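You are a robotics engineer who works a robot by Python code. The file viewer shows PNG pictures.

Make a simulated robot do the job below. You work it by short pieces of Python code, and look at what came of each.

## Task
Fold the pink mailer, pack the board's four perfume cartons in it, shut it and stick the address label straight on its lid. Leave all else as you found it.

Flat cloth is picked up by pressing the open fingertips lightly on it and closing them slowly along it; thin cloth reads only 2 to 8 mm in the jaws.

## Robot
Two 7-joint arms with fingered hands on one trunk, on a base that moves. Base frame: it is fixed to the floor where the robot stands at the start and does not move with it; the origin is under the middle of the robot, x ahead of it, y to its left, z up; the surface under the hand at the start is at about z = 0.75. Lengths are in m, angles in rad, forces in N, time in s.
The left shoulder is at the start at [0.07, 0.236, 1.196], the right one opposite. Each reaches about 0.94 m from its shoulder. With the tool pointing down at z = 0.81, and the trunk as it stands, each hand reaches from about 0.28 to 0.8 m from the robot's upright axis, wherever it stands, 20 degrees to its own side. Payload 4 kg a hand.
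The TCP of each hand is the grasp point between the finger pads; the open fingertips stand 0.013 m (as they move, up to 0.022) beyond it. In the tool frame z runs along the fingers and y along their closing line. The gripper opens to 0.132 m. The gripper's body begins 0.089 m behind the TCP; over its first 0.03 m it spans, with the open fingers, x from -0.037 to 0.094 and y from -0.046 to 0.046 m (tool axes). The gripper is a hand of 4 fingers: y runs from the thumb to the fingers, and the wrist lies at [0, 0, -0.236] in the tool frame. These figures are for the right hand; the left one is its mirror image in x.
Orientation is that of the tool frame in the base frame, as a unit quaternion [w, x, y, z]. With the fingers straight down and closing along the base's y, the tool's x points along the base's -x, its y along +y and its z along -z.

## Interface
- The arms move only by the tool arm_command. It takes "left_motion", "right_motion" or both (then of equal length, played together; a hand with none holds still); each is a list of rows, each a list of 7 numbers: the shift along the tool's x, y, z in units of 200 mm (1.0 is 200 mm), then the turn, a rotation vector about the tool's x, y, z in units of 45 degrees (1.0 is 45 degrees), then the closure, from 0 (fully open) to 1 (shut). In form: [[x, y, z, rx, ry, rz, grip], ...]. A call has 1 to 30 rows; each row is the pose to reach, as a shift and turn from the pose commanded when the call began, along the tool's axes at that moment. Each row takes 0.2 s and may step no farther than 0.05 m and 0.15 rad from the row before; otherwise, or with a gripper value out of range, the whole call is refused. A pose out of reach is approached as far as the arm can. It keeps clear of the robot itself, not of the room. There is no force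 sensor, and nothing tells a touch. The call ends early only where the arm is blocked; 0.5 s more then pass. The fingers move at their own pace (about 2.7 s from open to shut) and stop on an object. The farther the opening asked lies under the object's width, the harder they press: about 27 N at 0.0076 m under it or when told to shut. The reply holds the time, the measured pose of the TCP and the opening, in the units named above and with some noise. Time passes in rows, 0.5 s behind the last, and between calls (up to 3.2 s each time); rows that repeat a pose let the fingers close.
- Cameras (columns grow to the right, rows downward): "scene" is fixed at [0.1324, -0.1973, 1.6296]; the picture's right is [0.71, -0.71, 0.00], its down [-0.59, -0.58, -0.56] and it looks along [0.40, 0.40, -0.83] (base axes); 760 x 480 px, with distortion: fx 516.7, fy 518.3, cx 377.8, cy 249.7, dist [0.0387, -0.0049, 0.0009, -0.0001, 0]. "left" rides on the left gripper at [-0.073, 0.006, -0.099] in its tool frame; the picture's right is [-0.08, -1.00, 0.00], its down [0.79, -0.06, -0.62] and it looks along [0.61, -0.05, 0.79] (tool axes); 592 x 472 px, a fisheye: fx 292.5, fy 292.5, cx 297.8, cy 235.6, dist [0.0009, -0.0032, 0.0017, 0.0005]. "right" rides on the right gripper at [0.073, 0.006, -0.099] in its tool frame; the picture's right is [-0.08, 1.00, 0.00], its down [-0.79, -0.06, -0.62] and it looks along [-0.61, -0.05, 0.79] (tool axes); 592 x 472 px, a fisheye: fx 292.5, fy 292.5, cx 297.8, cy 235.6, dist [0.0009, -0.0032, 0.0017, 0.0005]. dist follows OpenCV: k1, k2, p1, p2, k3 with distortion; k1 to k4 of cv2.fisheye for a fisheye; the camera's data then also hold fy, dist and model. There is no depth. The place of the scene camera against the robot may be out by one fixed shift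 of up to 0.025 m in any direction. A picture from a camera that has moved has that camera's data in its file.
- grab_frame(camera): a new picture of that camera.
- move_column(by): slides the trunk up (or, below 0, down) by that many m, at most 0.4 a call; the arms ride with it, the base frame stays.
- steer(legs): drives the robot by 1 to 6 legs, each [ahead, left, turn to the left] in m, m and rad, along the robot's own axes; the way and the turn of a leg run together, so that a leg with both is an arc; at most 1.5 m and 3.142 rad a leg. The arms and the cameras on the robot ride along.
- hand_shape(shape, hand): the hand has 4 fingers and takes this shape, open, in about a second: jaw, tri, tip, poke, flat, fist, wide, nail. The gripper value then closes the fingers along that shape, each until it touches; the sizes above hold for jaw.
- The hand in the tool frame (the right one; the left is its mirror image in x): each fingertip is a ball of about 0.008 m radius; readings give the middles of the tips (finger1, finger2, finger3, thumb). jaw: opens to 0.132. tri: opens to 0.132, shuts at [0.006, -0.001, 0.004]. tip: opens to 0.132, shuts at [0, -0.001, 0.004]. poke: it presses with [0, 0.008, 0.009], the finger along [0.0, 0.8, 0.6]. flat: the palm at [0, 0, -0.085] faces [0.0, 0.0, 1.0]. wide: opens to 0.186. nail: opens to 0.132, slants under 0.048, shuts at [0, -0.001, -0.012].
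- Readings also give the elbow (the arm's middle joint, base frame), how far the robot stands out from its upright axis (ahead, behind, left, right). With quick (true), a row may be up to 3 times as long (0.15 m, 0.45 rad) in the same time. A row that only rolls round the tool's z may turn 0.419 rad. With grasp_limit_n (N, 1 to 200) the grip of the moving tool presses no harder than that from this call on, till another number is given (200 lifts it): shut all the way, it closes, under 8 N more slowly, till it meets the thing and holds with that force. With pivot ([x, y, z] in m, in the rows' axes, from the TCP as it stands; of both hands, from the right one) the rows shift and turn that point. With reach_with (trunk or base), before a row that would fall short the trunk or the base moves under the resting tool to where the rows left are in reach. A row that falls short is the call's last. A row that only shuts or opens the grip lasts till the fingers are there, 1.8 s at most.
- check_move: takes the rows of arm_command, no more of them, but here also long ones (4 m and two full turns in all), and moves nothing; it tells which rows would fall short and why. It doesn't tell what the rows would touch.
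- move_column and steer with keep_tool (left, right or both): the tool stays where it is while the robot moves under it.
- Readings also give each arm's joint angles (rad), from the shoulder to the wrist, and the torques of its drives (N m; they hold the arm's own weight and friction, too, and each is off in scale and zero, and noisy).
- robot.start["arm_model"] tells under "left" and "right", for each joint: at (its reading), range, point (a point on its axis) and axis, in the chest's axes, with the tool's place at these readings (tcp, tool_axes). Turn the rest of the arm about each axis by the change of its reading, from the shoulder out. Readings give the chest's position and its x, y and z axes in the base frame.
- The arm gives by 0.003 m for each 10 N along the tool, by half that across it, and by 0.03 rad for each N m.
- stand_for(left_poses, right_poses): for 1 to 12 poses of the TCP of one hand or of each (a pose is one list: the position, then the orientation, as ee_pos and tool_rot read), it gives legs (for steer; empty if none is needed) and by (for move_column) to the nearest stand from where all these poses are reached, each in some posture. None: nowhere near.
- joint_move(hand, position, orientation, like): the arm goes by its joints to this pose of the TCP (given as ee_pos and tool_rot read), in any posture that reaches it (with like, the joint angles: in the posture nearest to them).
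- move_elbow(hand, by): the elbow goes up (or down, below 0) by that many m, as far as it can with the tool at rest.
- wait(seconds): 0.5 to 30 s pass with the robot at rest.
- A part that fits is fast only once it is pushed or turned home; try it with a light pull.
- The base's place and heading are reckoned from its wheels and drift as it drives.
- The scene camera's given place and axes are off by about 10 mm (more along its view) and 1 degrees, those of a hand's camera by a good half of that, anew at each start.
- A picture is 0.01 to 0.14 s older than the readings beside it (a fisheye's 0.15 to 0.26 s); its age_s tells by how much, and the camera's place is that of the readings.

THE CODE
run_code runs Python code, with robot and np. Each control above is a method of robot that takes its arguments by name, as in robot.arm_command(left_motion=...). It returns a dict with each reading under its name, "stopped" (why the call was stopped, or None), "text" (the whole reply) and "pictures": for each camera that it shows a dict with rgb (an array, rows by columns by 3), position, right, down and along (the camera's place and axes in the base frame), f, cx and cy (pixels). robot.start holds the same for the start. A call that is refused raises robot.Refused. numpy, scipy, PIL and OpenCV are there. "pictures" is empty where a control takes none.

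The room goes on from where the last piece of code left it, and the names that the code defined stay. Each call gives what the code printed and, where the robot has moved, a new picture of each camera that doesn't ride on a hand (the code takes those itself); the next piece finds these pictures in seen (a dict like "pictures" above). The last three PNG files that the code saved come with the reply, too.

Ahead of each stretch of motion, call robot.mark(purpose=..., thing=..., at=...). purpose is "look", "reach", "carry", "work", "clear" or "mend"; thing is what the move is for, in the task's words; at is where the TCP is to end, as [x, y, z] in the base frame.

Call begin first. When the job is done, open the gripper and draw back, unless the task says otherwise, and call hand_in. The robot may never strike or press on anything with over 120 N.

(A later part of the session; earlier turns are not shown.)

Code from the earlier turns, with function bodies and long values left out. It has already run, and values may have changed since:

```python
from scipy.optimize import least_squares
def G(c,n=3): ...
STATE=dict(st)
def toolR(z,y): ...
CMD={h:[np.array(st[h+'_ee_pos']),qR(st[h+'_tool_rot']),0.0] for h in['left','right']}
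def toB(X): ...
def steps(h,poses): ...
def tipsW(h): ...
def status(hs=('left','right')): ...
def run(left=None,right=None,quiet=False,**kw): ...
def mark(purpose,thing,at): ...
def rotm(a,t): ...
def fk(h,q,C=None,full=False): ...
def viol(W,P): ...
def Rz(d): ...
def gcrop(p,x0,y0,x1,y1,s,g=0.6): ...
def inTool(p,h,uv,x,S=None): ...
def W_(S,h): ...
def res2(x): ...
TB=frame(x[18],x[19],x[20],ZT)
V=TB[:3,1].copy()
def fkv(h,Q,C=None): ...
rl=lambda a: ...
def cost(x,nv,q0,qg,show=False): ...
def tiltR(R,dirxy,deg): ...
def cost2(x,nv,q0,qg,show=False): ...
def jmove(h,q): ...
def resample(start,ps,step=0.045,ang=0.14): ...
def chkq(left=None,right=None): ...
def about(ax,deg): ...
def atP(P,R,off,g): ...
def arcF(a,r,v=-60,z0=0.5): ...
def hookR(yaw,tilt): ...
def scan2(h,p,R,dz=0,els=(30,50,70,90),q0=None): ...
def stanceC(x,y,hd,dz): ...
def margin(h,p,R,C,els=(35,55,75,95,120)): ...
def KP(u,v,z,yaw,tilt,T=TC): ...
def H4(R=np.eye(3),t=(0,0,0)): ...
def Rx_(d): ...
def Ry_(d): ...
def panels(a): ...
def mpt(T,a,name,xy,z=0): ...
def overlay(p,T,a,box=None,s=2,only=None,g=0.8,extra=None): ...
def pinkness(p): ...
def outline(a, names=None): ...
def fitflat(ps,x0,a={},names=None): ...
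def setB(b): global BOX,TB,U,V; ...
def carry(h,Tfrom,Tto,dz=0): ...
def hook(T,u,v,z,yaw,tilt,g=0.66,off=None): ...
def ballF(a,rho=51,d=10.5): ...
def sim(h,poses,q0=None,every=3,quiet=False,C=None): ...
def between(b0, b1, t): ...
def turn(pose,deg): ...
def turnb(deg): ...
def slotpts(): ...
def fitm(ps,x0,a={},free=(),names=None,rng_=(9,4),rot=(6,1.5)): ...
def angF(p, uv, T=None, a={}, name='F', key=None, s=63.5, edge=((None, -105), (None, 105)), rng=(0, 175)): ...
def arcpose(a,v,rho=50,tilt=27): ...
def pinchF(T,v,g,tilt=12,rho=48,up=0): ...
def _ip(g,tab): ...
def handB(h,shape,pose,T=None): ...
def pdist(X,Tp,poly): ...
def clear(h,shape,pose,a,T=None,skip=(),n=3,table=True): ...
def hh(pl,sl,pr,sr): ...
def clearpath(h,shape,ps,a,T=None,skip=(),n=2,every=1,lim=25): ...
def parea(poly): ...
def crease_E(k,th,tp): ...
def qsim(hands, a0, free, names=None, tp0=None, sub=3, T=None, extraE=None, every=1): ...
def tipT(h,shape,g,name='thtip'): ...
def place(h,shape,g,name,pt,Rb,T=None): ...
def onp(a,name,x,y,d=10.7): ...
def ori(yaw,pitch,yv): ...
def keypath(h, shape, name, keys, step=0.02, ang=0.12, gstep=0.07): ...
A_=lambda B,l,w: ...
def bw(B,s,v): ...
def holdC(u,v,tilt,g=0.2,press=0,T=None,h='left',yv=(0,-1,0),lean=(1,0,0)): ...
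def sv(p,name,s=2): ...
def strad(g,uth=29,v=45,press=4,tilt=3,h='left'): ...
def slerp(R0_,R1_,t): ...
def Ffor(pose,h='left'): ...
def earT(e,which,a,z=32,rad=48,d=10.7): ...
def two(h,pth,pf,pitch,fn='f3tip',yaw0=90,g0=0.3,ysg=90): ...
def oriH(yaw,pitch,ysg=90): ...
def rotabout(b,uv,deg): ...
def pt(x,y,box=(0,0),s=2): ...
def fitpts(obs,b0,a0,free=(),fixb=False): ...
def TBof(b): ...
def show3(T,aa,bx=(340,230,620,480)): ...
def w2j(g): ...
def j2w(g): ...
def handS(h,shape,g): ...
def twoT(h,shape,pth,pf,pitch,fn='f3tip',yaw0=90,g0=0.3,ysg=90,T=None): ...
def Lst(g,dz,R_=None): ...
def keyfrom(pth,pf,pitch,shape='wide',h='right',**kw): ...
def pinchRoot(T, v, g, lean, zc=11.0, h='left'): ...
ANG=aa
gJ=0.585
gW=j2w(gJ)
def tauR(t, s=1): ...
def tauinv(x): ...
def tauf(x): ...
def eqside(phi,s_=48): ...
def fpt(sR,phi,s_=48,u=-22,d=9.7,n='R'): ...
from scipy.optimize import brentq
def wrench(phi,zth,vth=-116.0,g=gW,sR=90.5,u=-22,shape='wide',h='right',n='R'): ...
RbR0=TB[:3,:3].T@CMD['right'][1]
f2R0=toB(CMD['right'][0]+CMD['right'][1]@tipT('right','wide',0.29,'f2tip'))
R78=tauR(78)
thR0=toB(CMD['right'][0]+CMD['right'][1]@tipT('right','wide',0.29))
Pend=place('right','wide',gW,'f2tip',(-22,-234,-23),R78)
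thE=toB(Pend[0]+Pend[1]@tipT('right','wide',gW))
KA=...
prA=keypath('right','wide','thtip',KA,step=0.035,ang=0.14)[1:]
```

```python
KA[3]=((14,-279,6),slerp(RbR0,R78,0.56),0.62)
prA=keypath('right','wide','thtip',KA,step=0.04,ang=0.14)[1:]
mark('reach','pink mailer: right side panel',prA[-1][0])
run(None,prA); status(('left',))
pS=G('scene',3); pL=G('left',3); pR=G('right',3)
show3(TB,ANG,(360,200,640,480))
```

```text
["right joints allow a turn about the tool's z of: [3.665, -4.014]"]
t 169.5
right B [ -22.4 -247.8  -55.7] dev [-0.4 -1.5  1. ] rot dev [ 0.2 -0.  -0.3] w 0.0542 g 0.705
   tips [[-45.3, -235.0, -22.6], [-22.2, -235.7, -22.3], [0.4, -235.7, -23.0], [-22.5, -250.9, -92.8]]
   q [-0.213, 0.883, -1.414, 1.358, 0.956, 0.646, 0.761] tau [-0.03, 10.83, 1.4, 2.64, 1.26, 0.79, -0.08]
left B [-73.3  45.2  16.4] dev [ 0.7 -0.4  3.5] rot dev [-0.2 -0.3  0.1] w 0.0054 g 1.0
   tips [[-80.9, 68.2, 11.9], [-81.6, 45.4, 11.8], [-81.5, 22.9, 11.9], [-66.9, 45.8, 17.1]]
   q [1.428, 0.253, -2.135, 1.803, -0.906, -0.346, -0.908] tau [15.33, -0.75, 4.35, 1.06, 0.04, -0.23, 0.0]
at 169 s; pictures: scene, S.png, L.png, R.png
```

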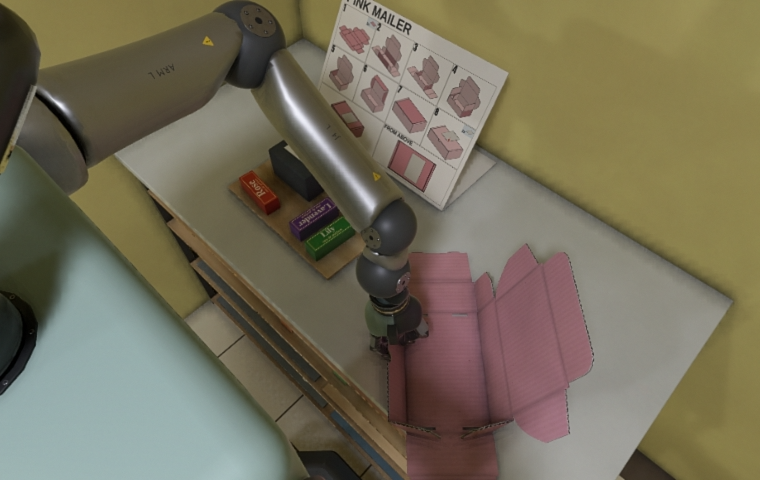

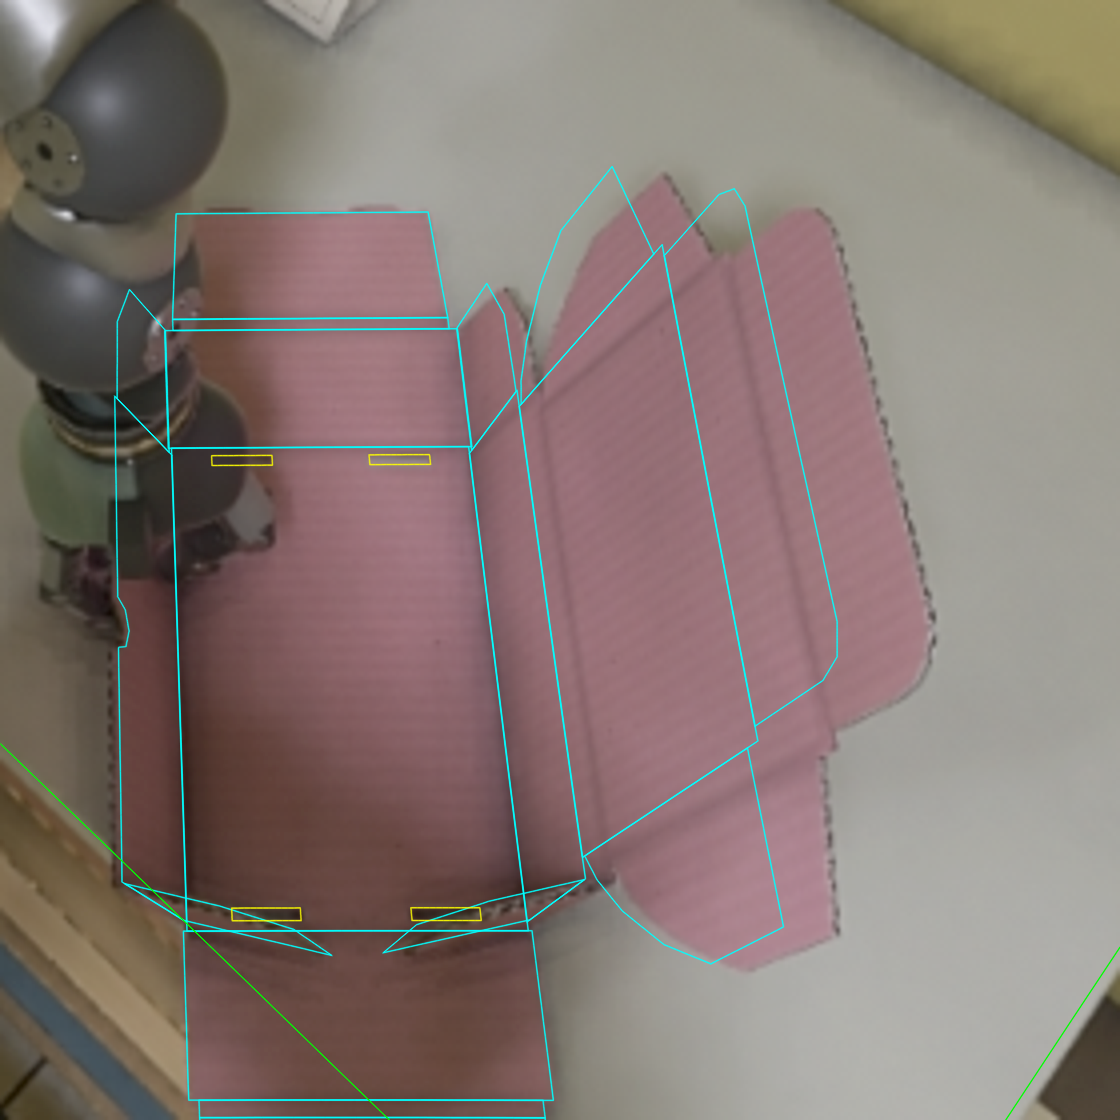

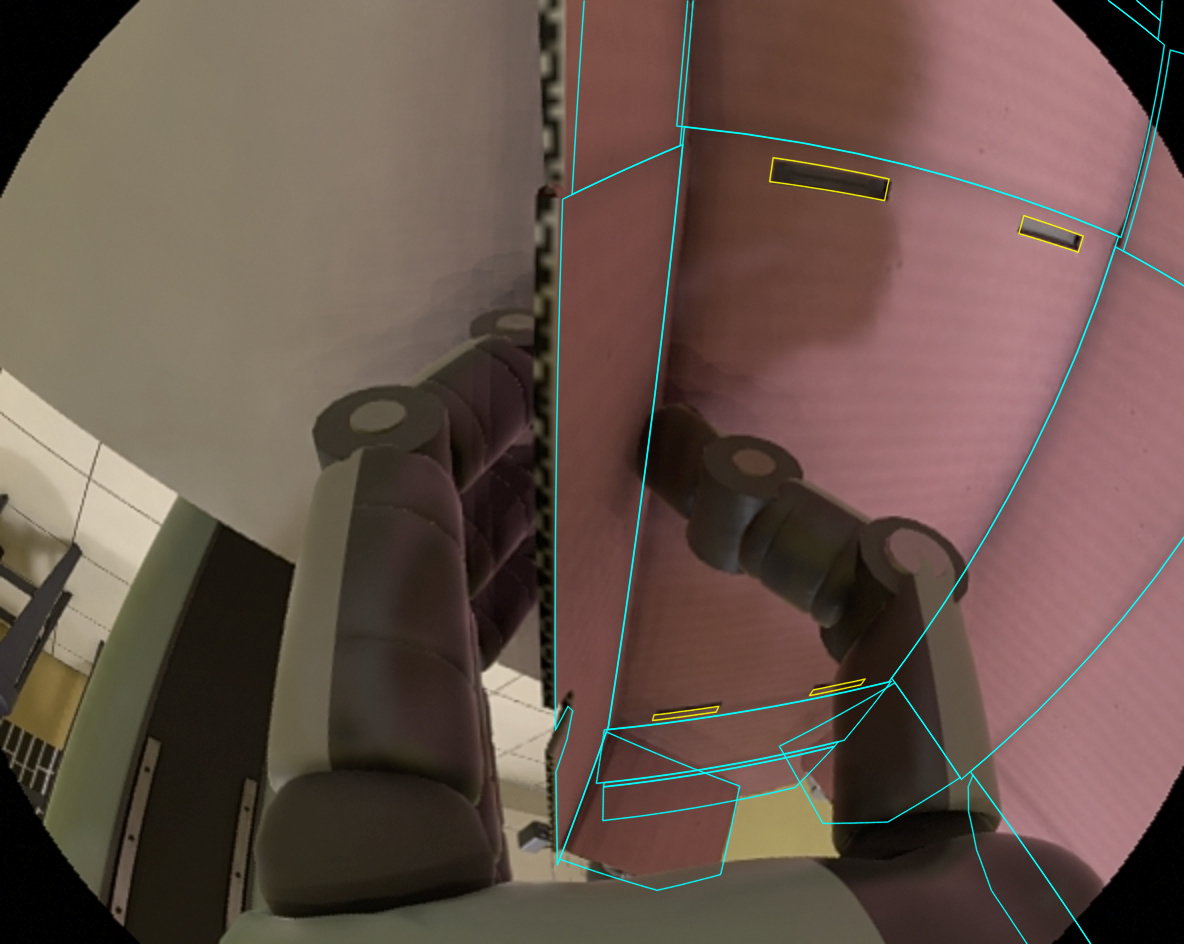

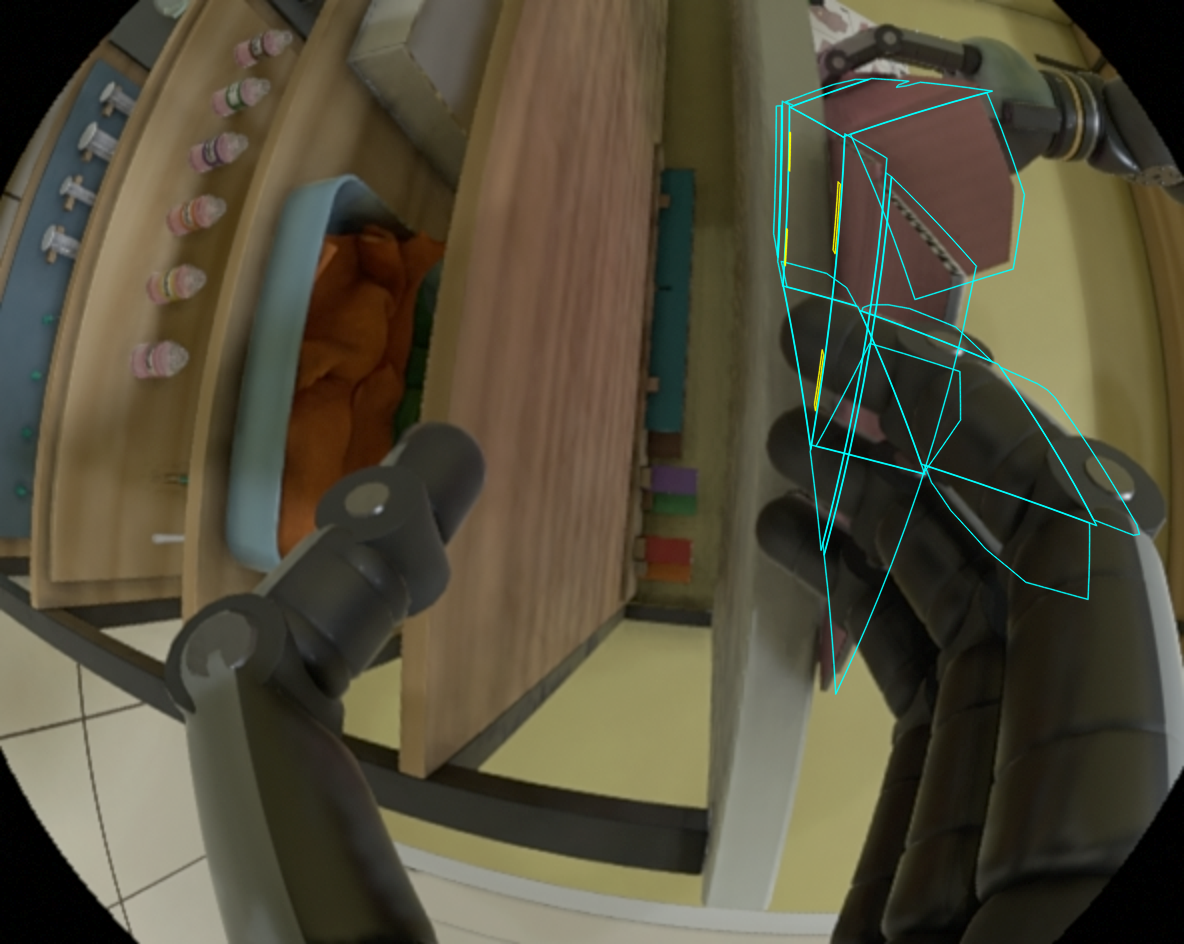

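```python
bb,aa,sc_=fitm([pS],BOX,{**ANG,'B':71},free=('B','lid'),rng_=(0.1,4),rot=(0,1.5)); print(bb,aa)
ANG.update({'B':71,'lid':-3.5,'eBR':74,'eFR':72,'F':64})
def Rw(t,yaw=0,roll=0,s=1): return Rz(s*yaw)@tauR(t,s)@Rz(-s*roll)
def fit_th(pth,f3vz,t,g=gW,x0=(15,50)):
    def res(x):
        P_=place('right','wide',g,'thtip',pth,Rw(t,x[0],x[1])); X,r_,N_=handB('right','wide',P_); return X[N_.index('f3tip')][1:]-f3vz
    so=least_squares(res,x0); P_=place('right','wide',g,'thtip',pth,Rw(t,*so.x)); X,r_,N_=handB('right','wide',P_)
    print(np.round(so.x,1),np.round(so.fun,1),[np.round(X[N_.index(k+'tip')]).tolist() for k in('f1','f2','f3')]); return (X[N_.index('f2tip')],Rw(t,*so.x),g)
P0=fit_th((98,-132,42),(-124,101),68); P1=fit_th((101,-95,42),(-113,97),68); P2=fit_th((79.5,-95,42),(-113,97),68)
f2R0=toB(CMD['right'][0]+CMD['right'][1]@tipT('right','wide',gW,'f2tip'))
KA=[(f2R0,R78,gW),((-22,-226,9),Rw(78),gW,2),((-22,-213,56),Rw(75),gW,3),((-12,-168,101),Rw(71,3,10),gW,4),P0,P1,(*P2,3)]
prA=keypath('right','wide','f2tip',KA,step=0.02,ang=0.1)[1:]; print(len(prA),steps('right',prA))
cL=CMD['left']; cpin=cL[0]+cL[1]@np.array([0,0,0.003])
def Ltilt(d,dz=0): 
    Rd=about(V,d); return (cpin+Rd@(cL[0]-cpin)+[0,0,dz/1000],Rd@cL[1],1.0)
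print(np.round(TB[:3,:3].T@Ltilt(25)[1][:,2],2))
plA=[Ltilt(0)]*12+[Ltilt(25*t) for t in np.arange(1,9)/8]
print(hh(plA,'jaw',prA,'wide'),chkq(plA,prA)); print(clear('left','jaw',plA[-1],{**ANG,'F':90,'B':90,'eFR':90},n=4))
Fsch=[64]*12+[64+25*t for t in np.arange(1,9)/8]+[89]*20
class Cnt: i=0
a_=dict(ANG); tp={'B':73,'eBR':74,'eFR':72}
for i in range(len(prA)):
    a_['F']=Fsch[i]
    o,tp=qsim([('right','wide',[prA[max(i-1,0)],prA[i]])],a_,['sR','rR','iR','B'],names=['sR','rR','iR','B','wR','eBR'],tp0=tp,every=5) if False else (None,tp)
o,tp=qsim([('right','wide',prA)],{**ANG,'eBR':90},['sR','rR','iR','B'],names=['sR','rR','iR','B','wR','eBR','lid'],tp0={'B':74},every=2)
```

```text
[  0.4318  -0.0574 -45.8884] {'F': 65, 'B': 71.0, 'lid': -2.5, 'eBR': 76, 'eFR': 72, 'wR': -13}
[22.9 49.7] [ 0. -0.] [[29.0, -148.0, 68.0], [40.0, -136.0, 85.0], [51.0, -124.0, 101.0]]
[47.5 55.4] [ 0. -0.] [[45.0, -142.0, 62.0], [48.0, -127.0, 79.0], [52.0, -113.0, 97.0]]
[47.5 55.4] [ 0. -0.] [[23.0, -142.0, 62.0], [27.0, -127.0, 79.0], [30.0, -113.0, 97.0]]
26 (np.float64(0.016582678000451306), np.float64(0.09725377363692622))
[-0.31 -0.   -0.95]
(116.0, 25, 'conn', 'f3tip') every row is in reach
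[('base', (-4.8, 'thtip')), ('F', (-4.4, 'thtip')), ('table', (-3.1, 'thtip')), ('flap', (24.2, 'wrist'))]
0 {'sR': 3, 'rR': 2, 'iR': 2, 'B': 72} [('R.f1M', 'iR', [70, -45, -7], 0.1), ('R.f2M', 'iR', [70, -22, -7], 0.1), ('R.f3M', 'iR', [70, 1, -7], 0.1)]
2 {'sR': 12, 'rR': 8, 'iR': 8, 'B': 72} [('R.f1M', 'iR', [66, -45, -10], 0.1), ('R.f2M', 'iR', [66, -22, -10], 0.1), ('R.f3M', 'iR', [66, 1, -10], 0.1)]
4 {'sR': 22, 'rR': 12, 'iR': 11, 'B': 72} [('R.f1tip', 'iR', [48, -45, -10], 0.1), ('R.f2tip', 'iR', [48, -22, -10], 0.1), ('R.f3tip', 'iR', [48, 1, -10], 0.1)]
6 {'sR': 36, 'rR': 16, 'iR': 14, 'B': 72} [('R.f3tip', 'iR', [44, 6, -9], 0.6)]
8 {'sR': 48, 'rR': 21, 'iR': 19, 'B': 72} [('R.f3tip', 'iR', [51, 11, -9], 0.7)]
10 {'sR': 53, 'rR': 21, 'iR': 18, 'B': 72} [('R.f3tip', 'iR', [46, 21, -9], 0.8)]
12 {'sR': 59, 'rR': 21, 'iR': 18, 'B': 72} [('R.f3tip', 'iR', [41, 30, -9], 0.8)]
14 {'sR': 64, 'rR': 21, 'iR': 18, 'B': 72} [('R.f3tip', 'iR', [37, 39, -9], 0.9)]
16 {'sR': 70, 'rR': 20, 'iR': 17, 'B': 72} [('R.f3tip', 'iR', [33, 47, -9], 1.0)]
18 {'sR': 75, 'rR': 20, 'iR': 17, 'B': 72} [('R.f3tip', 'iR', [30, 51, -9], 1.0)]
20 {'sR': 79, 'rR': 20, 'iR': 16, 'B': 72} [('R.f3tip', 'iR', [28, 52, -9], 1.1)]
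22 {'sR': 82, 'rR': 19, 'iR': 15, 'B': 72} [('R.f3tip', 'iR', [25, 52, -9], 1.1)]
24 {'sR': 82, 'rR': 19, 'iR': 15, 'B': 80} [('R.f3tip', 'iR', [25, 38, -9], 1.1), ('R.thtip', 'B', [43, -95, -11], 0.5)]
25 {'sR': 82, 'rR': 19, 'iR': 15, 'B': 90} [('R.f3tip', 'iR', [25, 30, -9], 1.1), ('R.thtip', 'B', [40, -95, -10], 1.2)]
at 169 s; pictures: scene
```

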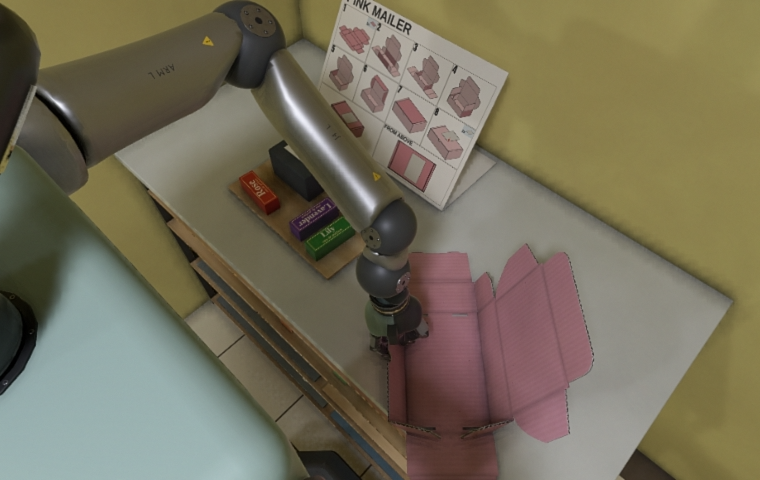

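```python
P1=fit_th((104,-95,42),(-113,96),68)
KA=[(f2R0,R78,gW),((-22,-226,9),Rw(78),gW,2),((-22,-213,56),Rw(75),gW,3),((-12,-168,101),Rw(71,3,10),gW,4),P0]
prA=keypath('right','wide','f2tip',KA,step=0.02,ang=0.12)[1:]
prB=keypath('right','wide','f2tip',[P0,P1,(*P2,3)],step=0.02,ang=0.1)[1:]
clearpath('right','wide',prA+prB,{**ANG,'sR':80,'rR':19,'iR':16,'B':68},skip=('sR','rR','iR'),n=2,lim=22)
mark('work','pink mailer: raise right side wall',prA[-1][0])
run(None,prA); status(('left',))
pS=G('scene',3); pL=G('left',3); pR=G('right',3)
aa={**ANG,'sR':74,'rR':20,'iR':17,'eFR':80,'eBR':82}
show3(TB,aa,(360,200,640,480))
```

```text
[46.1 56.7] [0. 0.] [[47.0, -141.0, 60.0], [50.0, -127.0, 78.0], [54.0, -113.0, 96.0]]
  14 [('eBR', 21.0, 'f2tip'), ('table', 28.2, 'thtip')]
  15 [('eBR', 17.0, 'f2tip'), ('B', 25.8, 'thtip')]
  16 [('eBR', 13.1, 'f2tip'), ('B', 19.2, 'thtip')]
  17 [('eBR', 11.0, 'f2tip'), ('B', 13.5, 'thtip')]
  18 [('B', 9.0, 'thtip'), ('eBR', 9.0, 'f2tip')]
  19 [('B', 6.5, 'thtip'), ('eBR', 6.9, 'thtip')]
  20 [('eBR', 4.9, 'f2tip'), ('B', 6.5, 'thtip')]
  21 [('wR', 2.6, 'conn'), ('eBR', 2.9, 'f2tip')]
  22 [('wR', -3.2, 'conn'), ('B', -1.0, 'thtip')]
  23 [('B', -8.6, 'thtip'), ('wR', -6.9, 'conn')]
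  24 [('B', -9.0, 'thD'), ('wR', -4.6, 'conn')]
["right joints allow a turn about the tool's z of: [3.316, -2.793]"]
t 173.4
right B [  71.7 -139.9   65.4] dev [ 1.8 -2.4  0.1] rot dev [0.2 0.1 0.3] w 0.0549 g 0.705
   tips [[30.8, -149.7, 68.1], [42.0, -138.3, 84.8], [53.4, -126.5, 100.3], [99.5, -133.2, 41.4]]
   q [0.346, 1.293, -1.384, 1.834, 0.096, 0.501, -0.211] tau [9.34, 12.68, 6.18, 3.35, 1.19, 0.7, 0.07]
left B [-72.9  45.2  16.5] dev [ 1.1 -0.4  3.6] rot dev [-0.1 -0.4  0.3] w 0.0056 g 1.0
   tips [[-80.6, 68.2, 12.0], [-79.8, 45.4, 11.3], [-81.0, 22.9, 12.0], [-67.3, 45.0, 16.1]]
   q [1.429, 0.255, -2.135, 1.805, -0.904, -0.349, -0.908] tau [14.14, -0.67, 3.95, 0.95, -0.03, 0.04, -0.09]
at 173 s; pictures: scene, S.png, L.png, R.png
```

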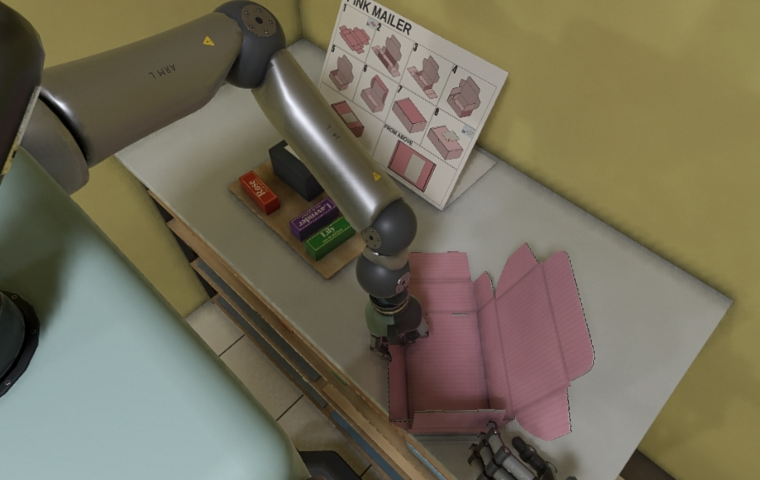

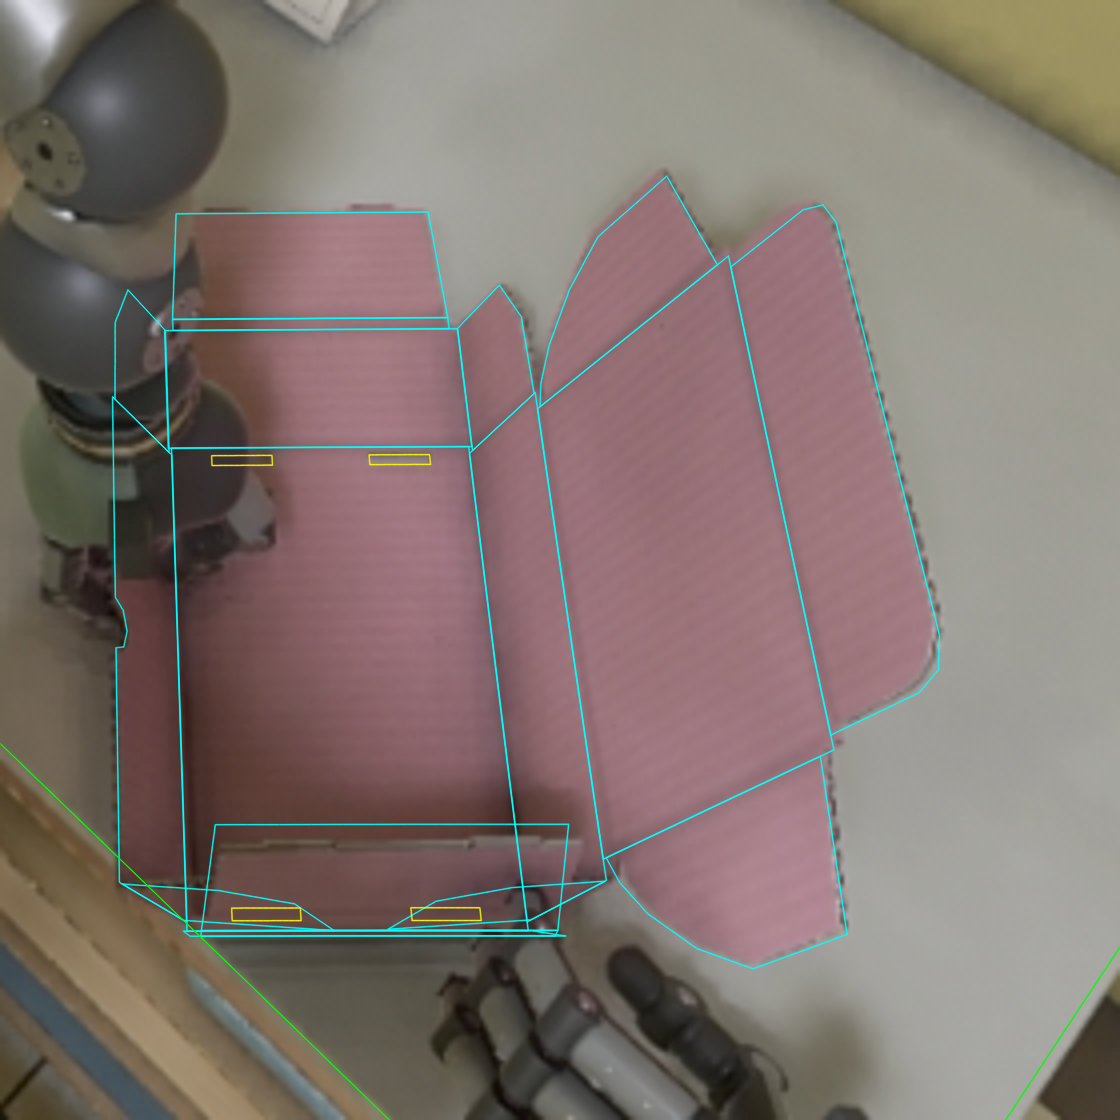

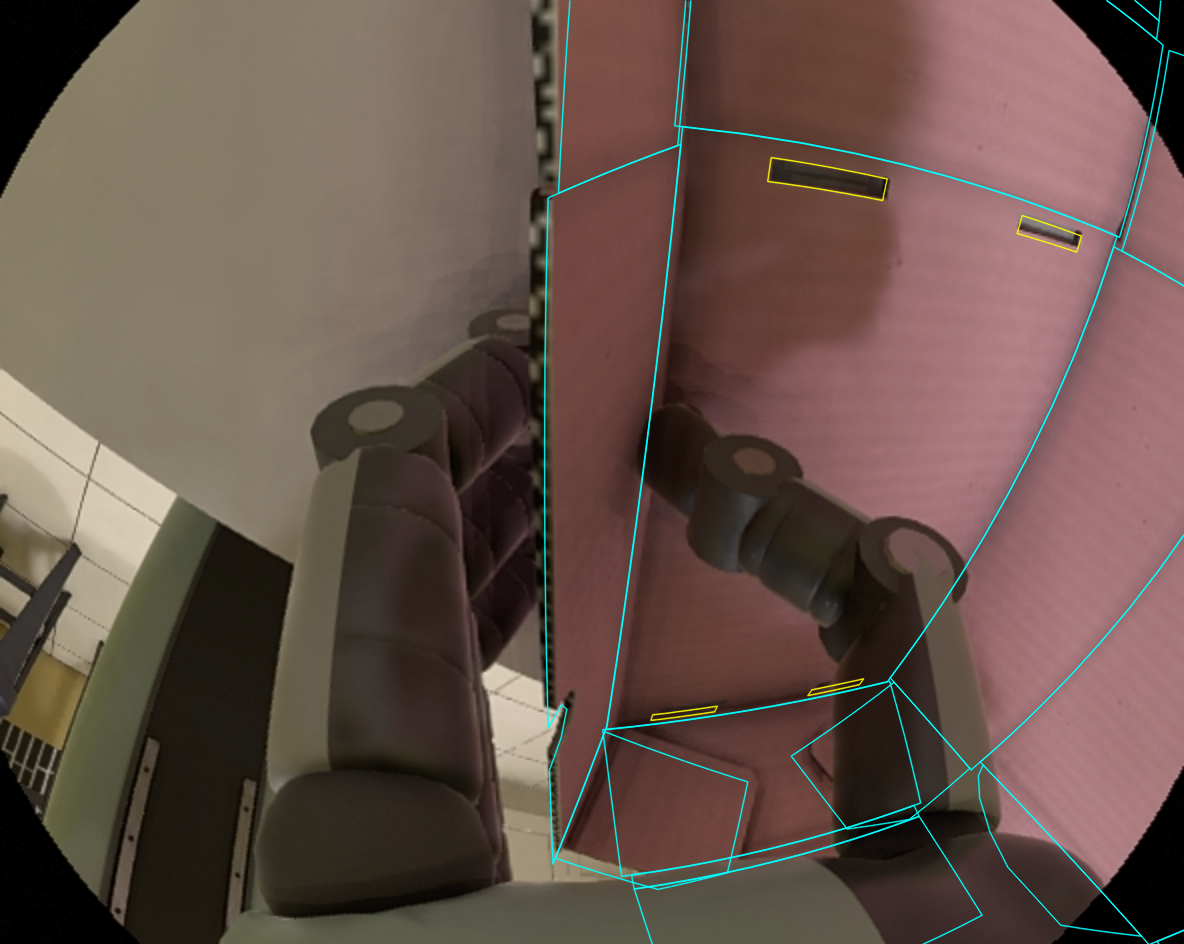

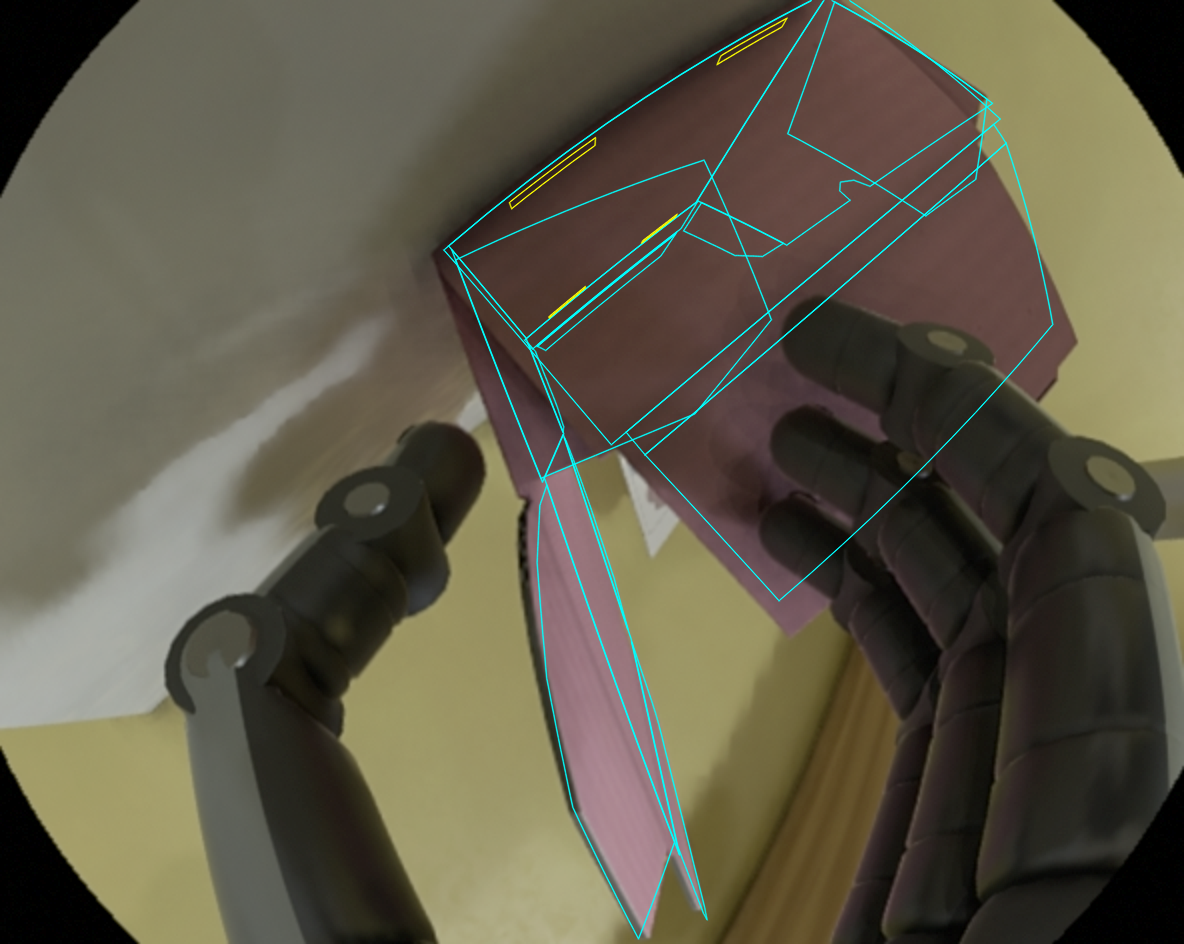

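```python
setB(rotabout(BOX,(-73,45),0.6))
f2R0=toB(CMD['right'][0]+CMD['right'][1]@tipT('right','wide',gW,'f2tip')); RbR0=TB[:3,:3].T@CMD['right'][1]
P1=fit_th((104,-94,42),(-112,96),68); P2=fit_th((79,-94,42),(-112,96),68)
prB=keypath('right','wide','f2tip',[(f2R0,RbR0,gW),(*P1,5),(*P2,4)],step=0.02,ang=0.1)[1:]
plB=[Ltilt(25*t) for t in np.arange(1,10)/9]
mark('work','pink mailer: right the front and back walls',prB[-1][0])
run(plB,prB); print(np.round(np.array(STATE['left_fingertips'])*1000,1))
pS=G('scene',3); pL=G('left',3); pR=G('right',3)
aa={**ANG,'sR':84,'rR':13,'iR':12,'eFR':88,'eBR':88,'F':89,'B':90}
show3(TB,aa,(360,200,640,480))
```

```text
[46.1 56.7] [0. 0.] [[47.0, -140.0, 60.0], [50.0, -126.0, 78.0], [54.0, -112.0, 96.0]]
[46.1 56.7] [0. 0.] [[22.0, -140.0, 60.0], [25.0, -126.0, 78.0], [29.0, -112.0, 96.0]]
["left joints allow a turn about the tool's z of: [2.269, -4.014]", "right joints allow a turn about the tool's z of: [3.84, -2.793]"]
t 175.6
left B [-71.   46.4  15.7] dev [1.7 0.8 2.9] rot dev [-0.1 -0.2 -0. ] w 0.0055 g 1.0
   tips [[-79.5, 69.5, 14.7], [-80.4, 46.9, 14.3], [-81.8, 23.6, 13.7], [-65.6, 46.8, 14.4]]
   q [1.408, -0.059, -2.135, 1.321, -1.241, 0.155, -0.986] tau [14.25, -1.98, 3.01, -0.39, -0.13, 0.08, -0.06]
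right B [  54.8 -114.9   64.1] dev [ 0.4 -1.9  2.2] rot dev [ 0.5  0.1 -0. ] w 0.0554 g 0.705
   tips [[22.0, -141.3, 61.9], [25.9, -127.8, 80.2], [28.4, -113.2, 97.7], [78.7, -94.9, 43.6]]
   q [0.707, 1.121, -1.52, 1.618, -0.394, 0.752, -0.567] tau [12.41, 8.11, 8.16, 3.26, 0.9, 0.97, 0.09]
[[-22.9   8.5   3.4]
 [ -0.3   8.6   4.2]
 [ 23.    9.1   5.3]
 [ -0.6  -5.5  -0.4]]
at 176 s; pictures: scene, S.png, L.png, R.png
```

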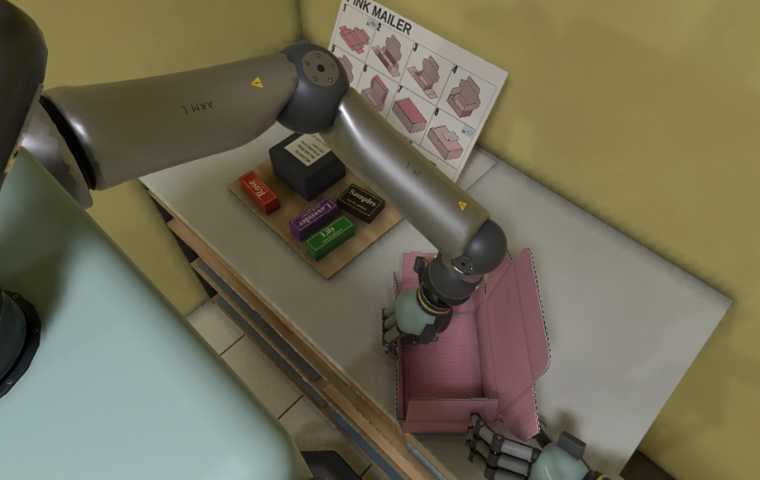

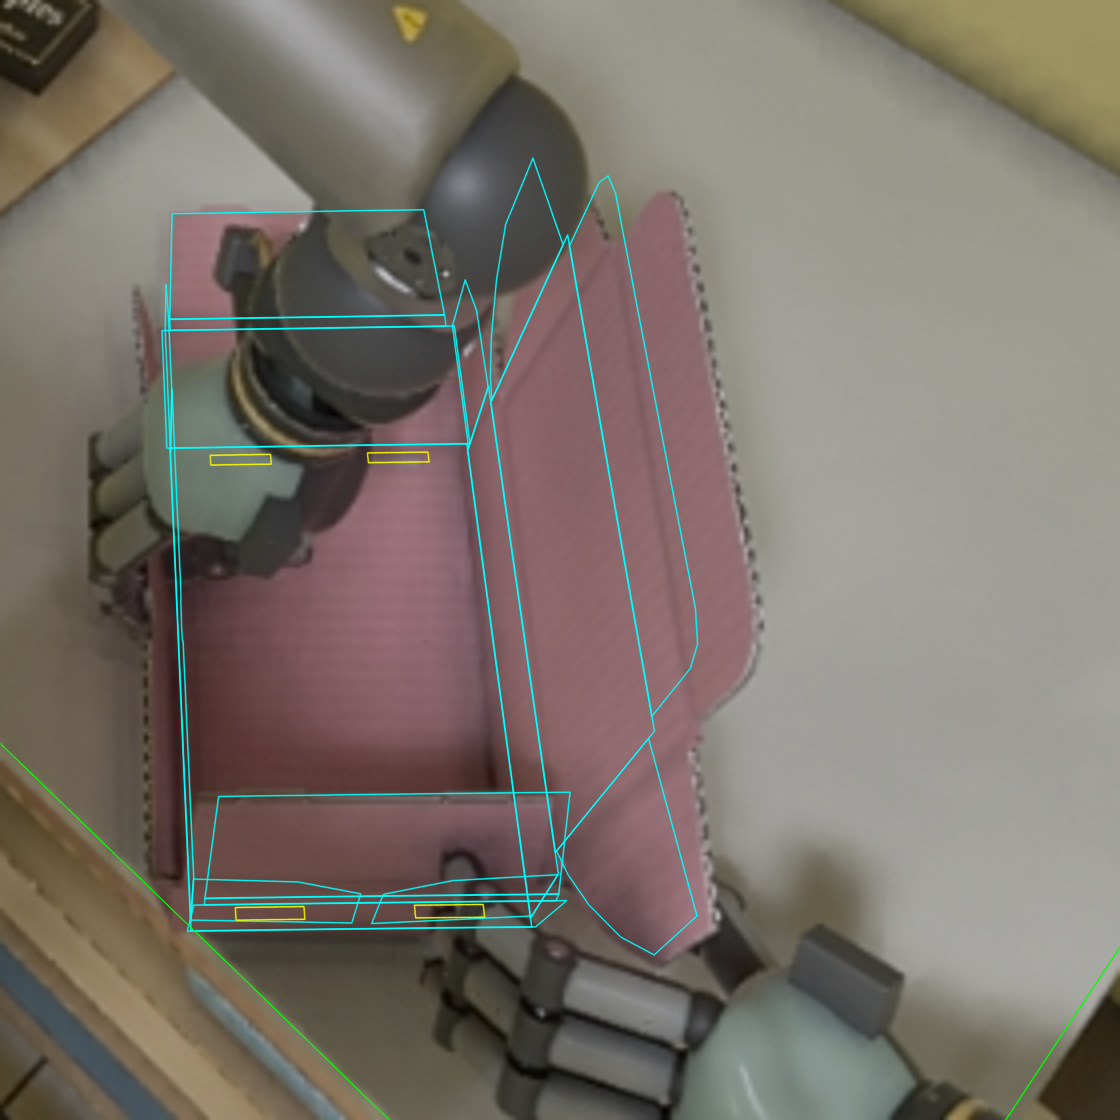

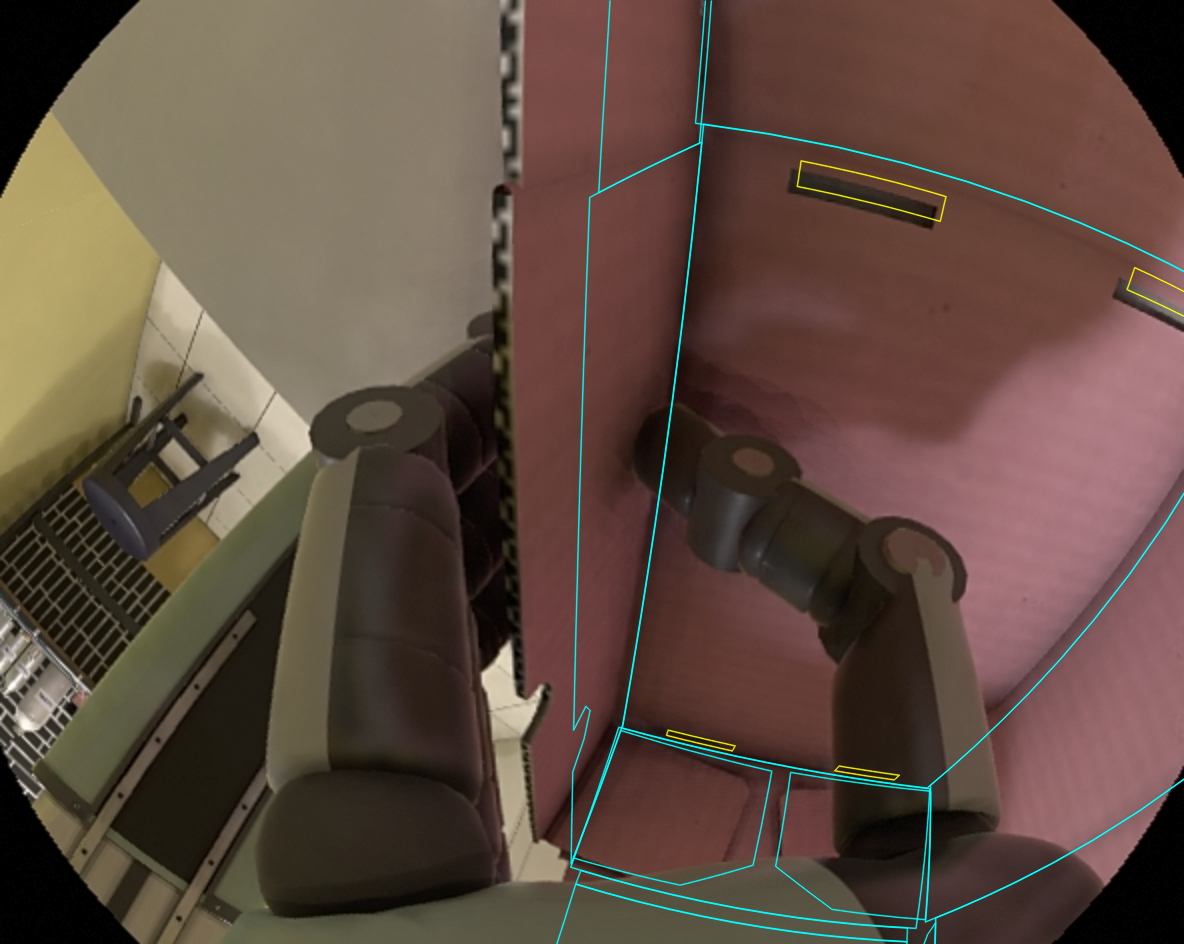

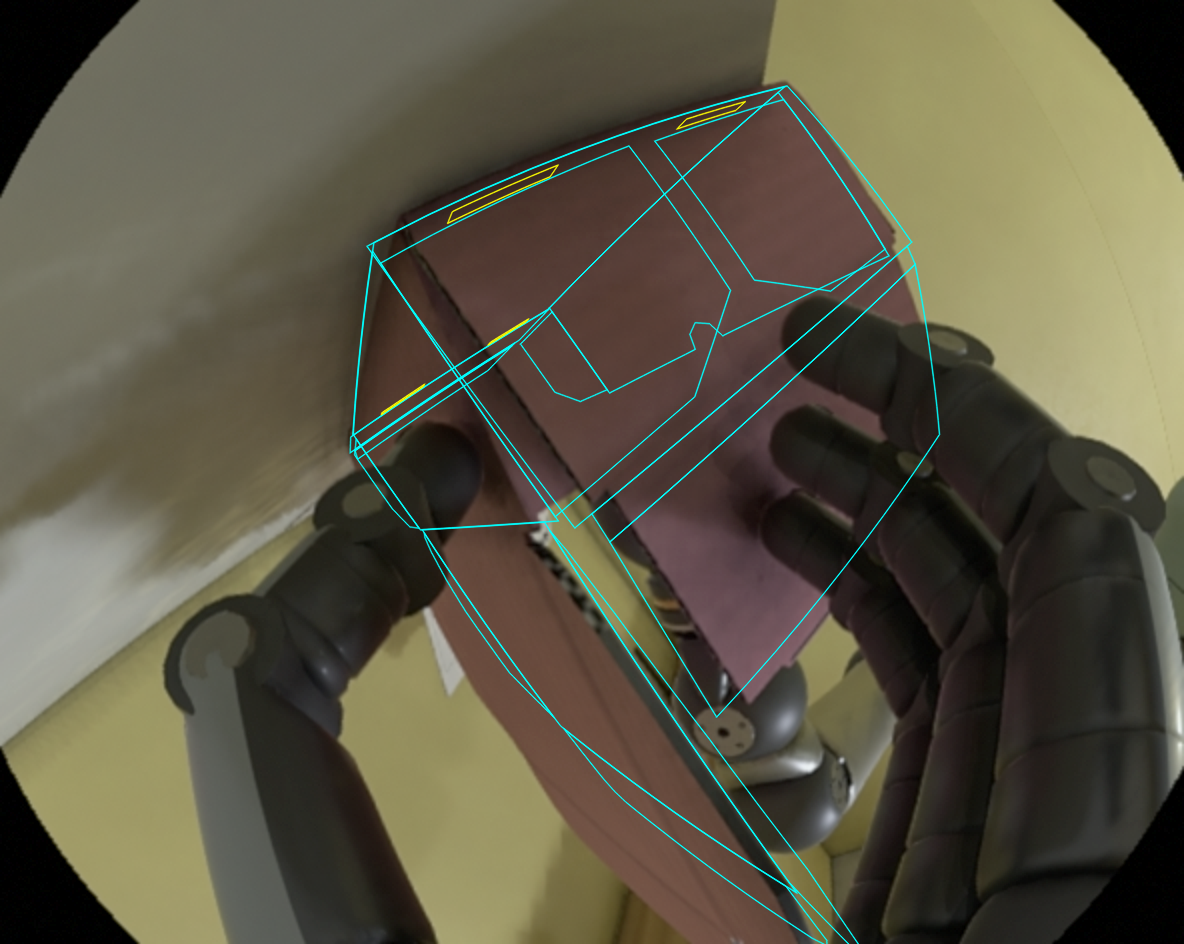

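```python
bx=(360,200)
obs=[(pL,pt(862,198),'base',(-36.5,102)),(pL,pt(1116,288),'base',(22.5,102)),(pL,pt(510,188),'F',(63.5,-105,-0.3)),(pL,pt(538,840),'F',(63.5,105,-0.3)),
(pR,pt(403,215),'base',(70.5,-108.5,0)),(pR,pt(785,82),'base',(-70.5,-108.5,0)),(pR,pt(748,704),'iR',(61,63,-1.7)),(pR,pt(897,232),'sR',(63,-70.5,-1.7)),(pR,pt(583,497),'sR',(63,70.5,-1.7)),(pR,pt(536,512),'B',(62,-105,-1.7)),
(pS,pt(152,877,bx,4),'F',(63.5,105,-0.8)),(pS,pt(137,288,bx,4),'eFL',(65,45,-0.8)),(pS,pt(567,797,bx,4),'iR',(61,63,-0.8)),(pS,pt(197,800,bx,4),'iR',(61,-63,-0.8)),(pS,pt(700,722,bx,4),'lid',(135,-97)),(pS,pt(612,252,bx,4),'lid',(135,97)),(pS,pt(566,858,bx,4),'B',(62,-97))]
bb,aa=fitpts(obs,BOX,{**aa,'F':80,'B':84},free=('F','B','lid','sR','iR')); print(BOX,bb,aa)
show3(TBof(bb),aa,(360,200,640,480))
```

```text
res [2.1 1.8 3.8 4.  2.5 3.7 1.9 4.4 2.5 3.6 0.6 4.  3.8 2.1 5.4 4.  1.1]
[  0.4334  -0.0565 -45.4   ] [  0.4294  -0.0541 -46.102 ] {'F': 81.2, 'B': 81.9, 'lid': -0.5, 'eBR': 88, 'eFR': 88, 'wR': -13, 'sR': 91.9, 'rR': 13, 'iR': -5.5}
at 176 s; pictures: S.png, L.png, R.png
```

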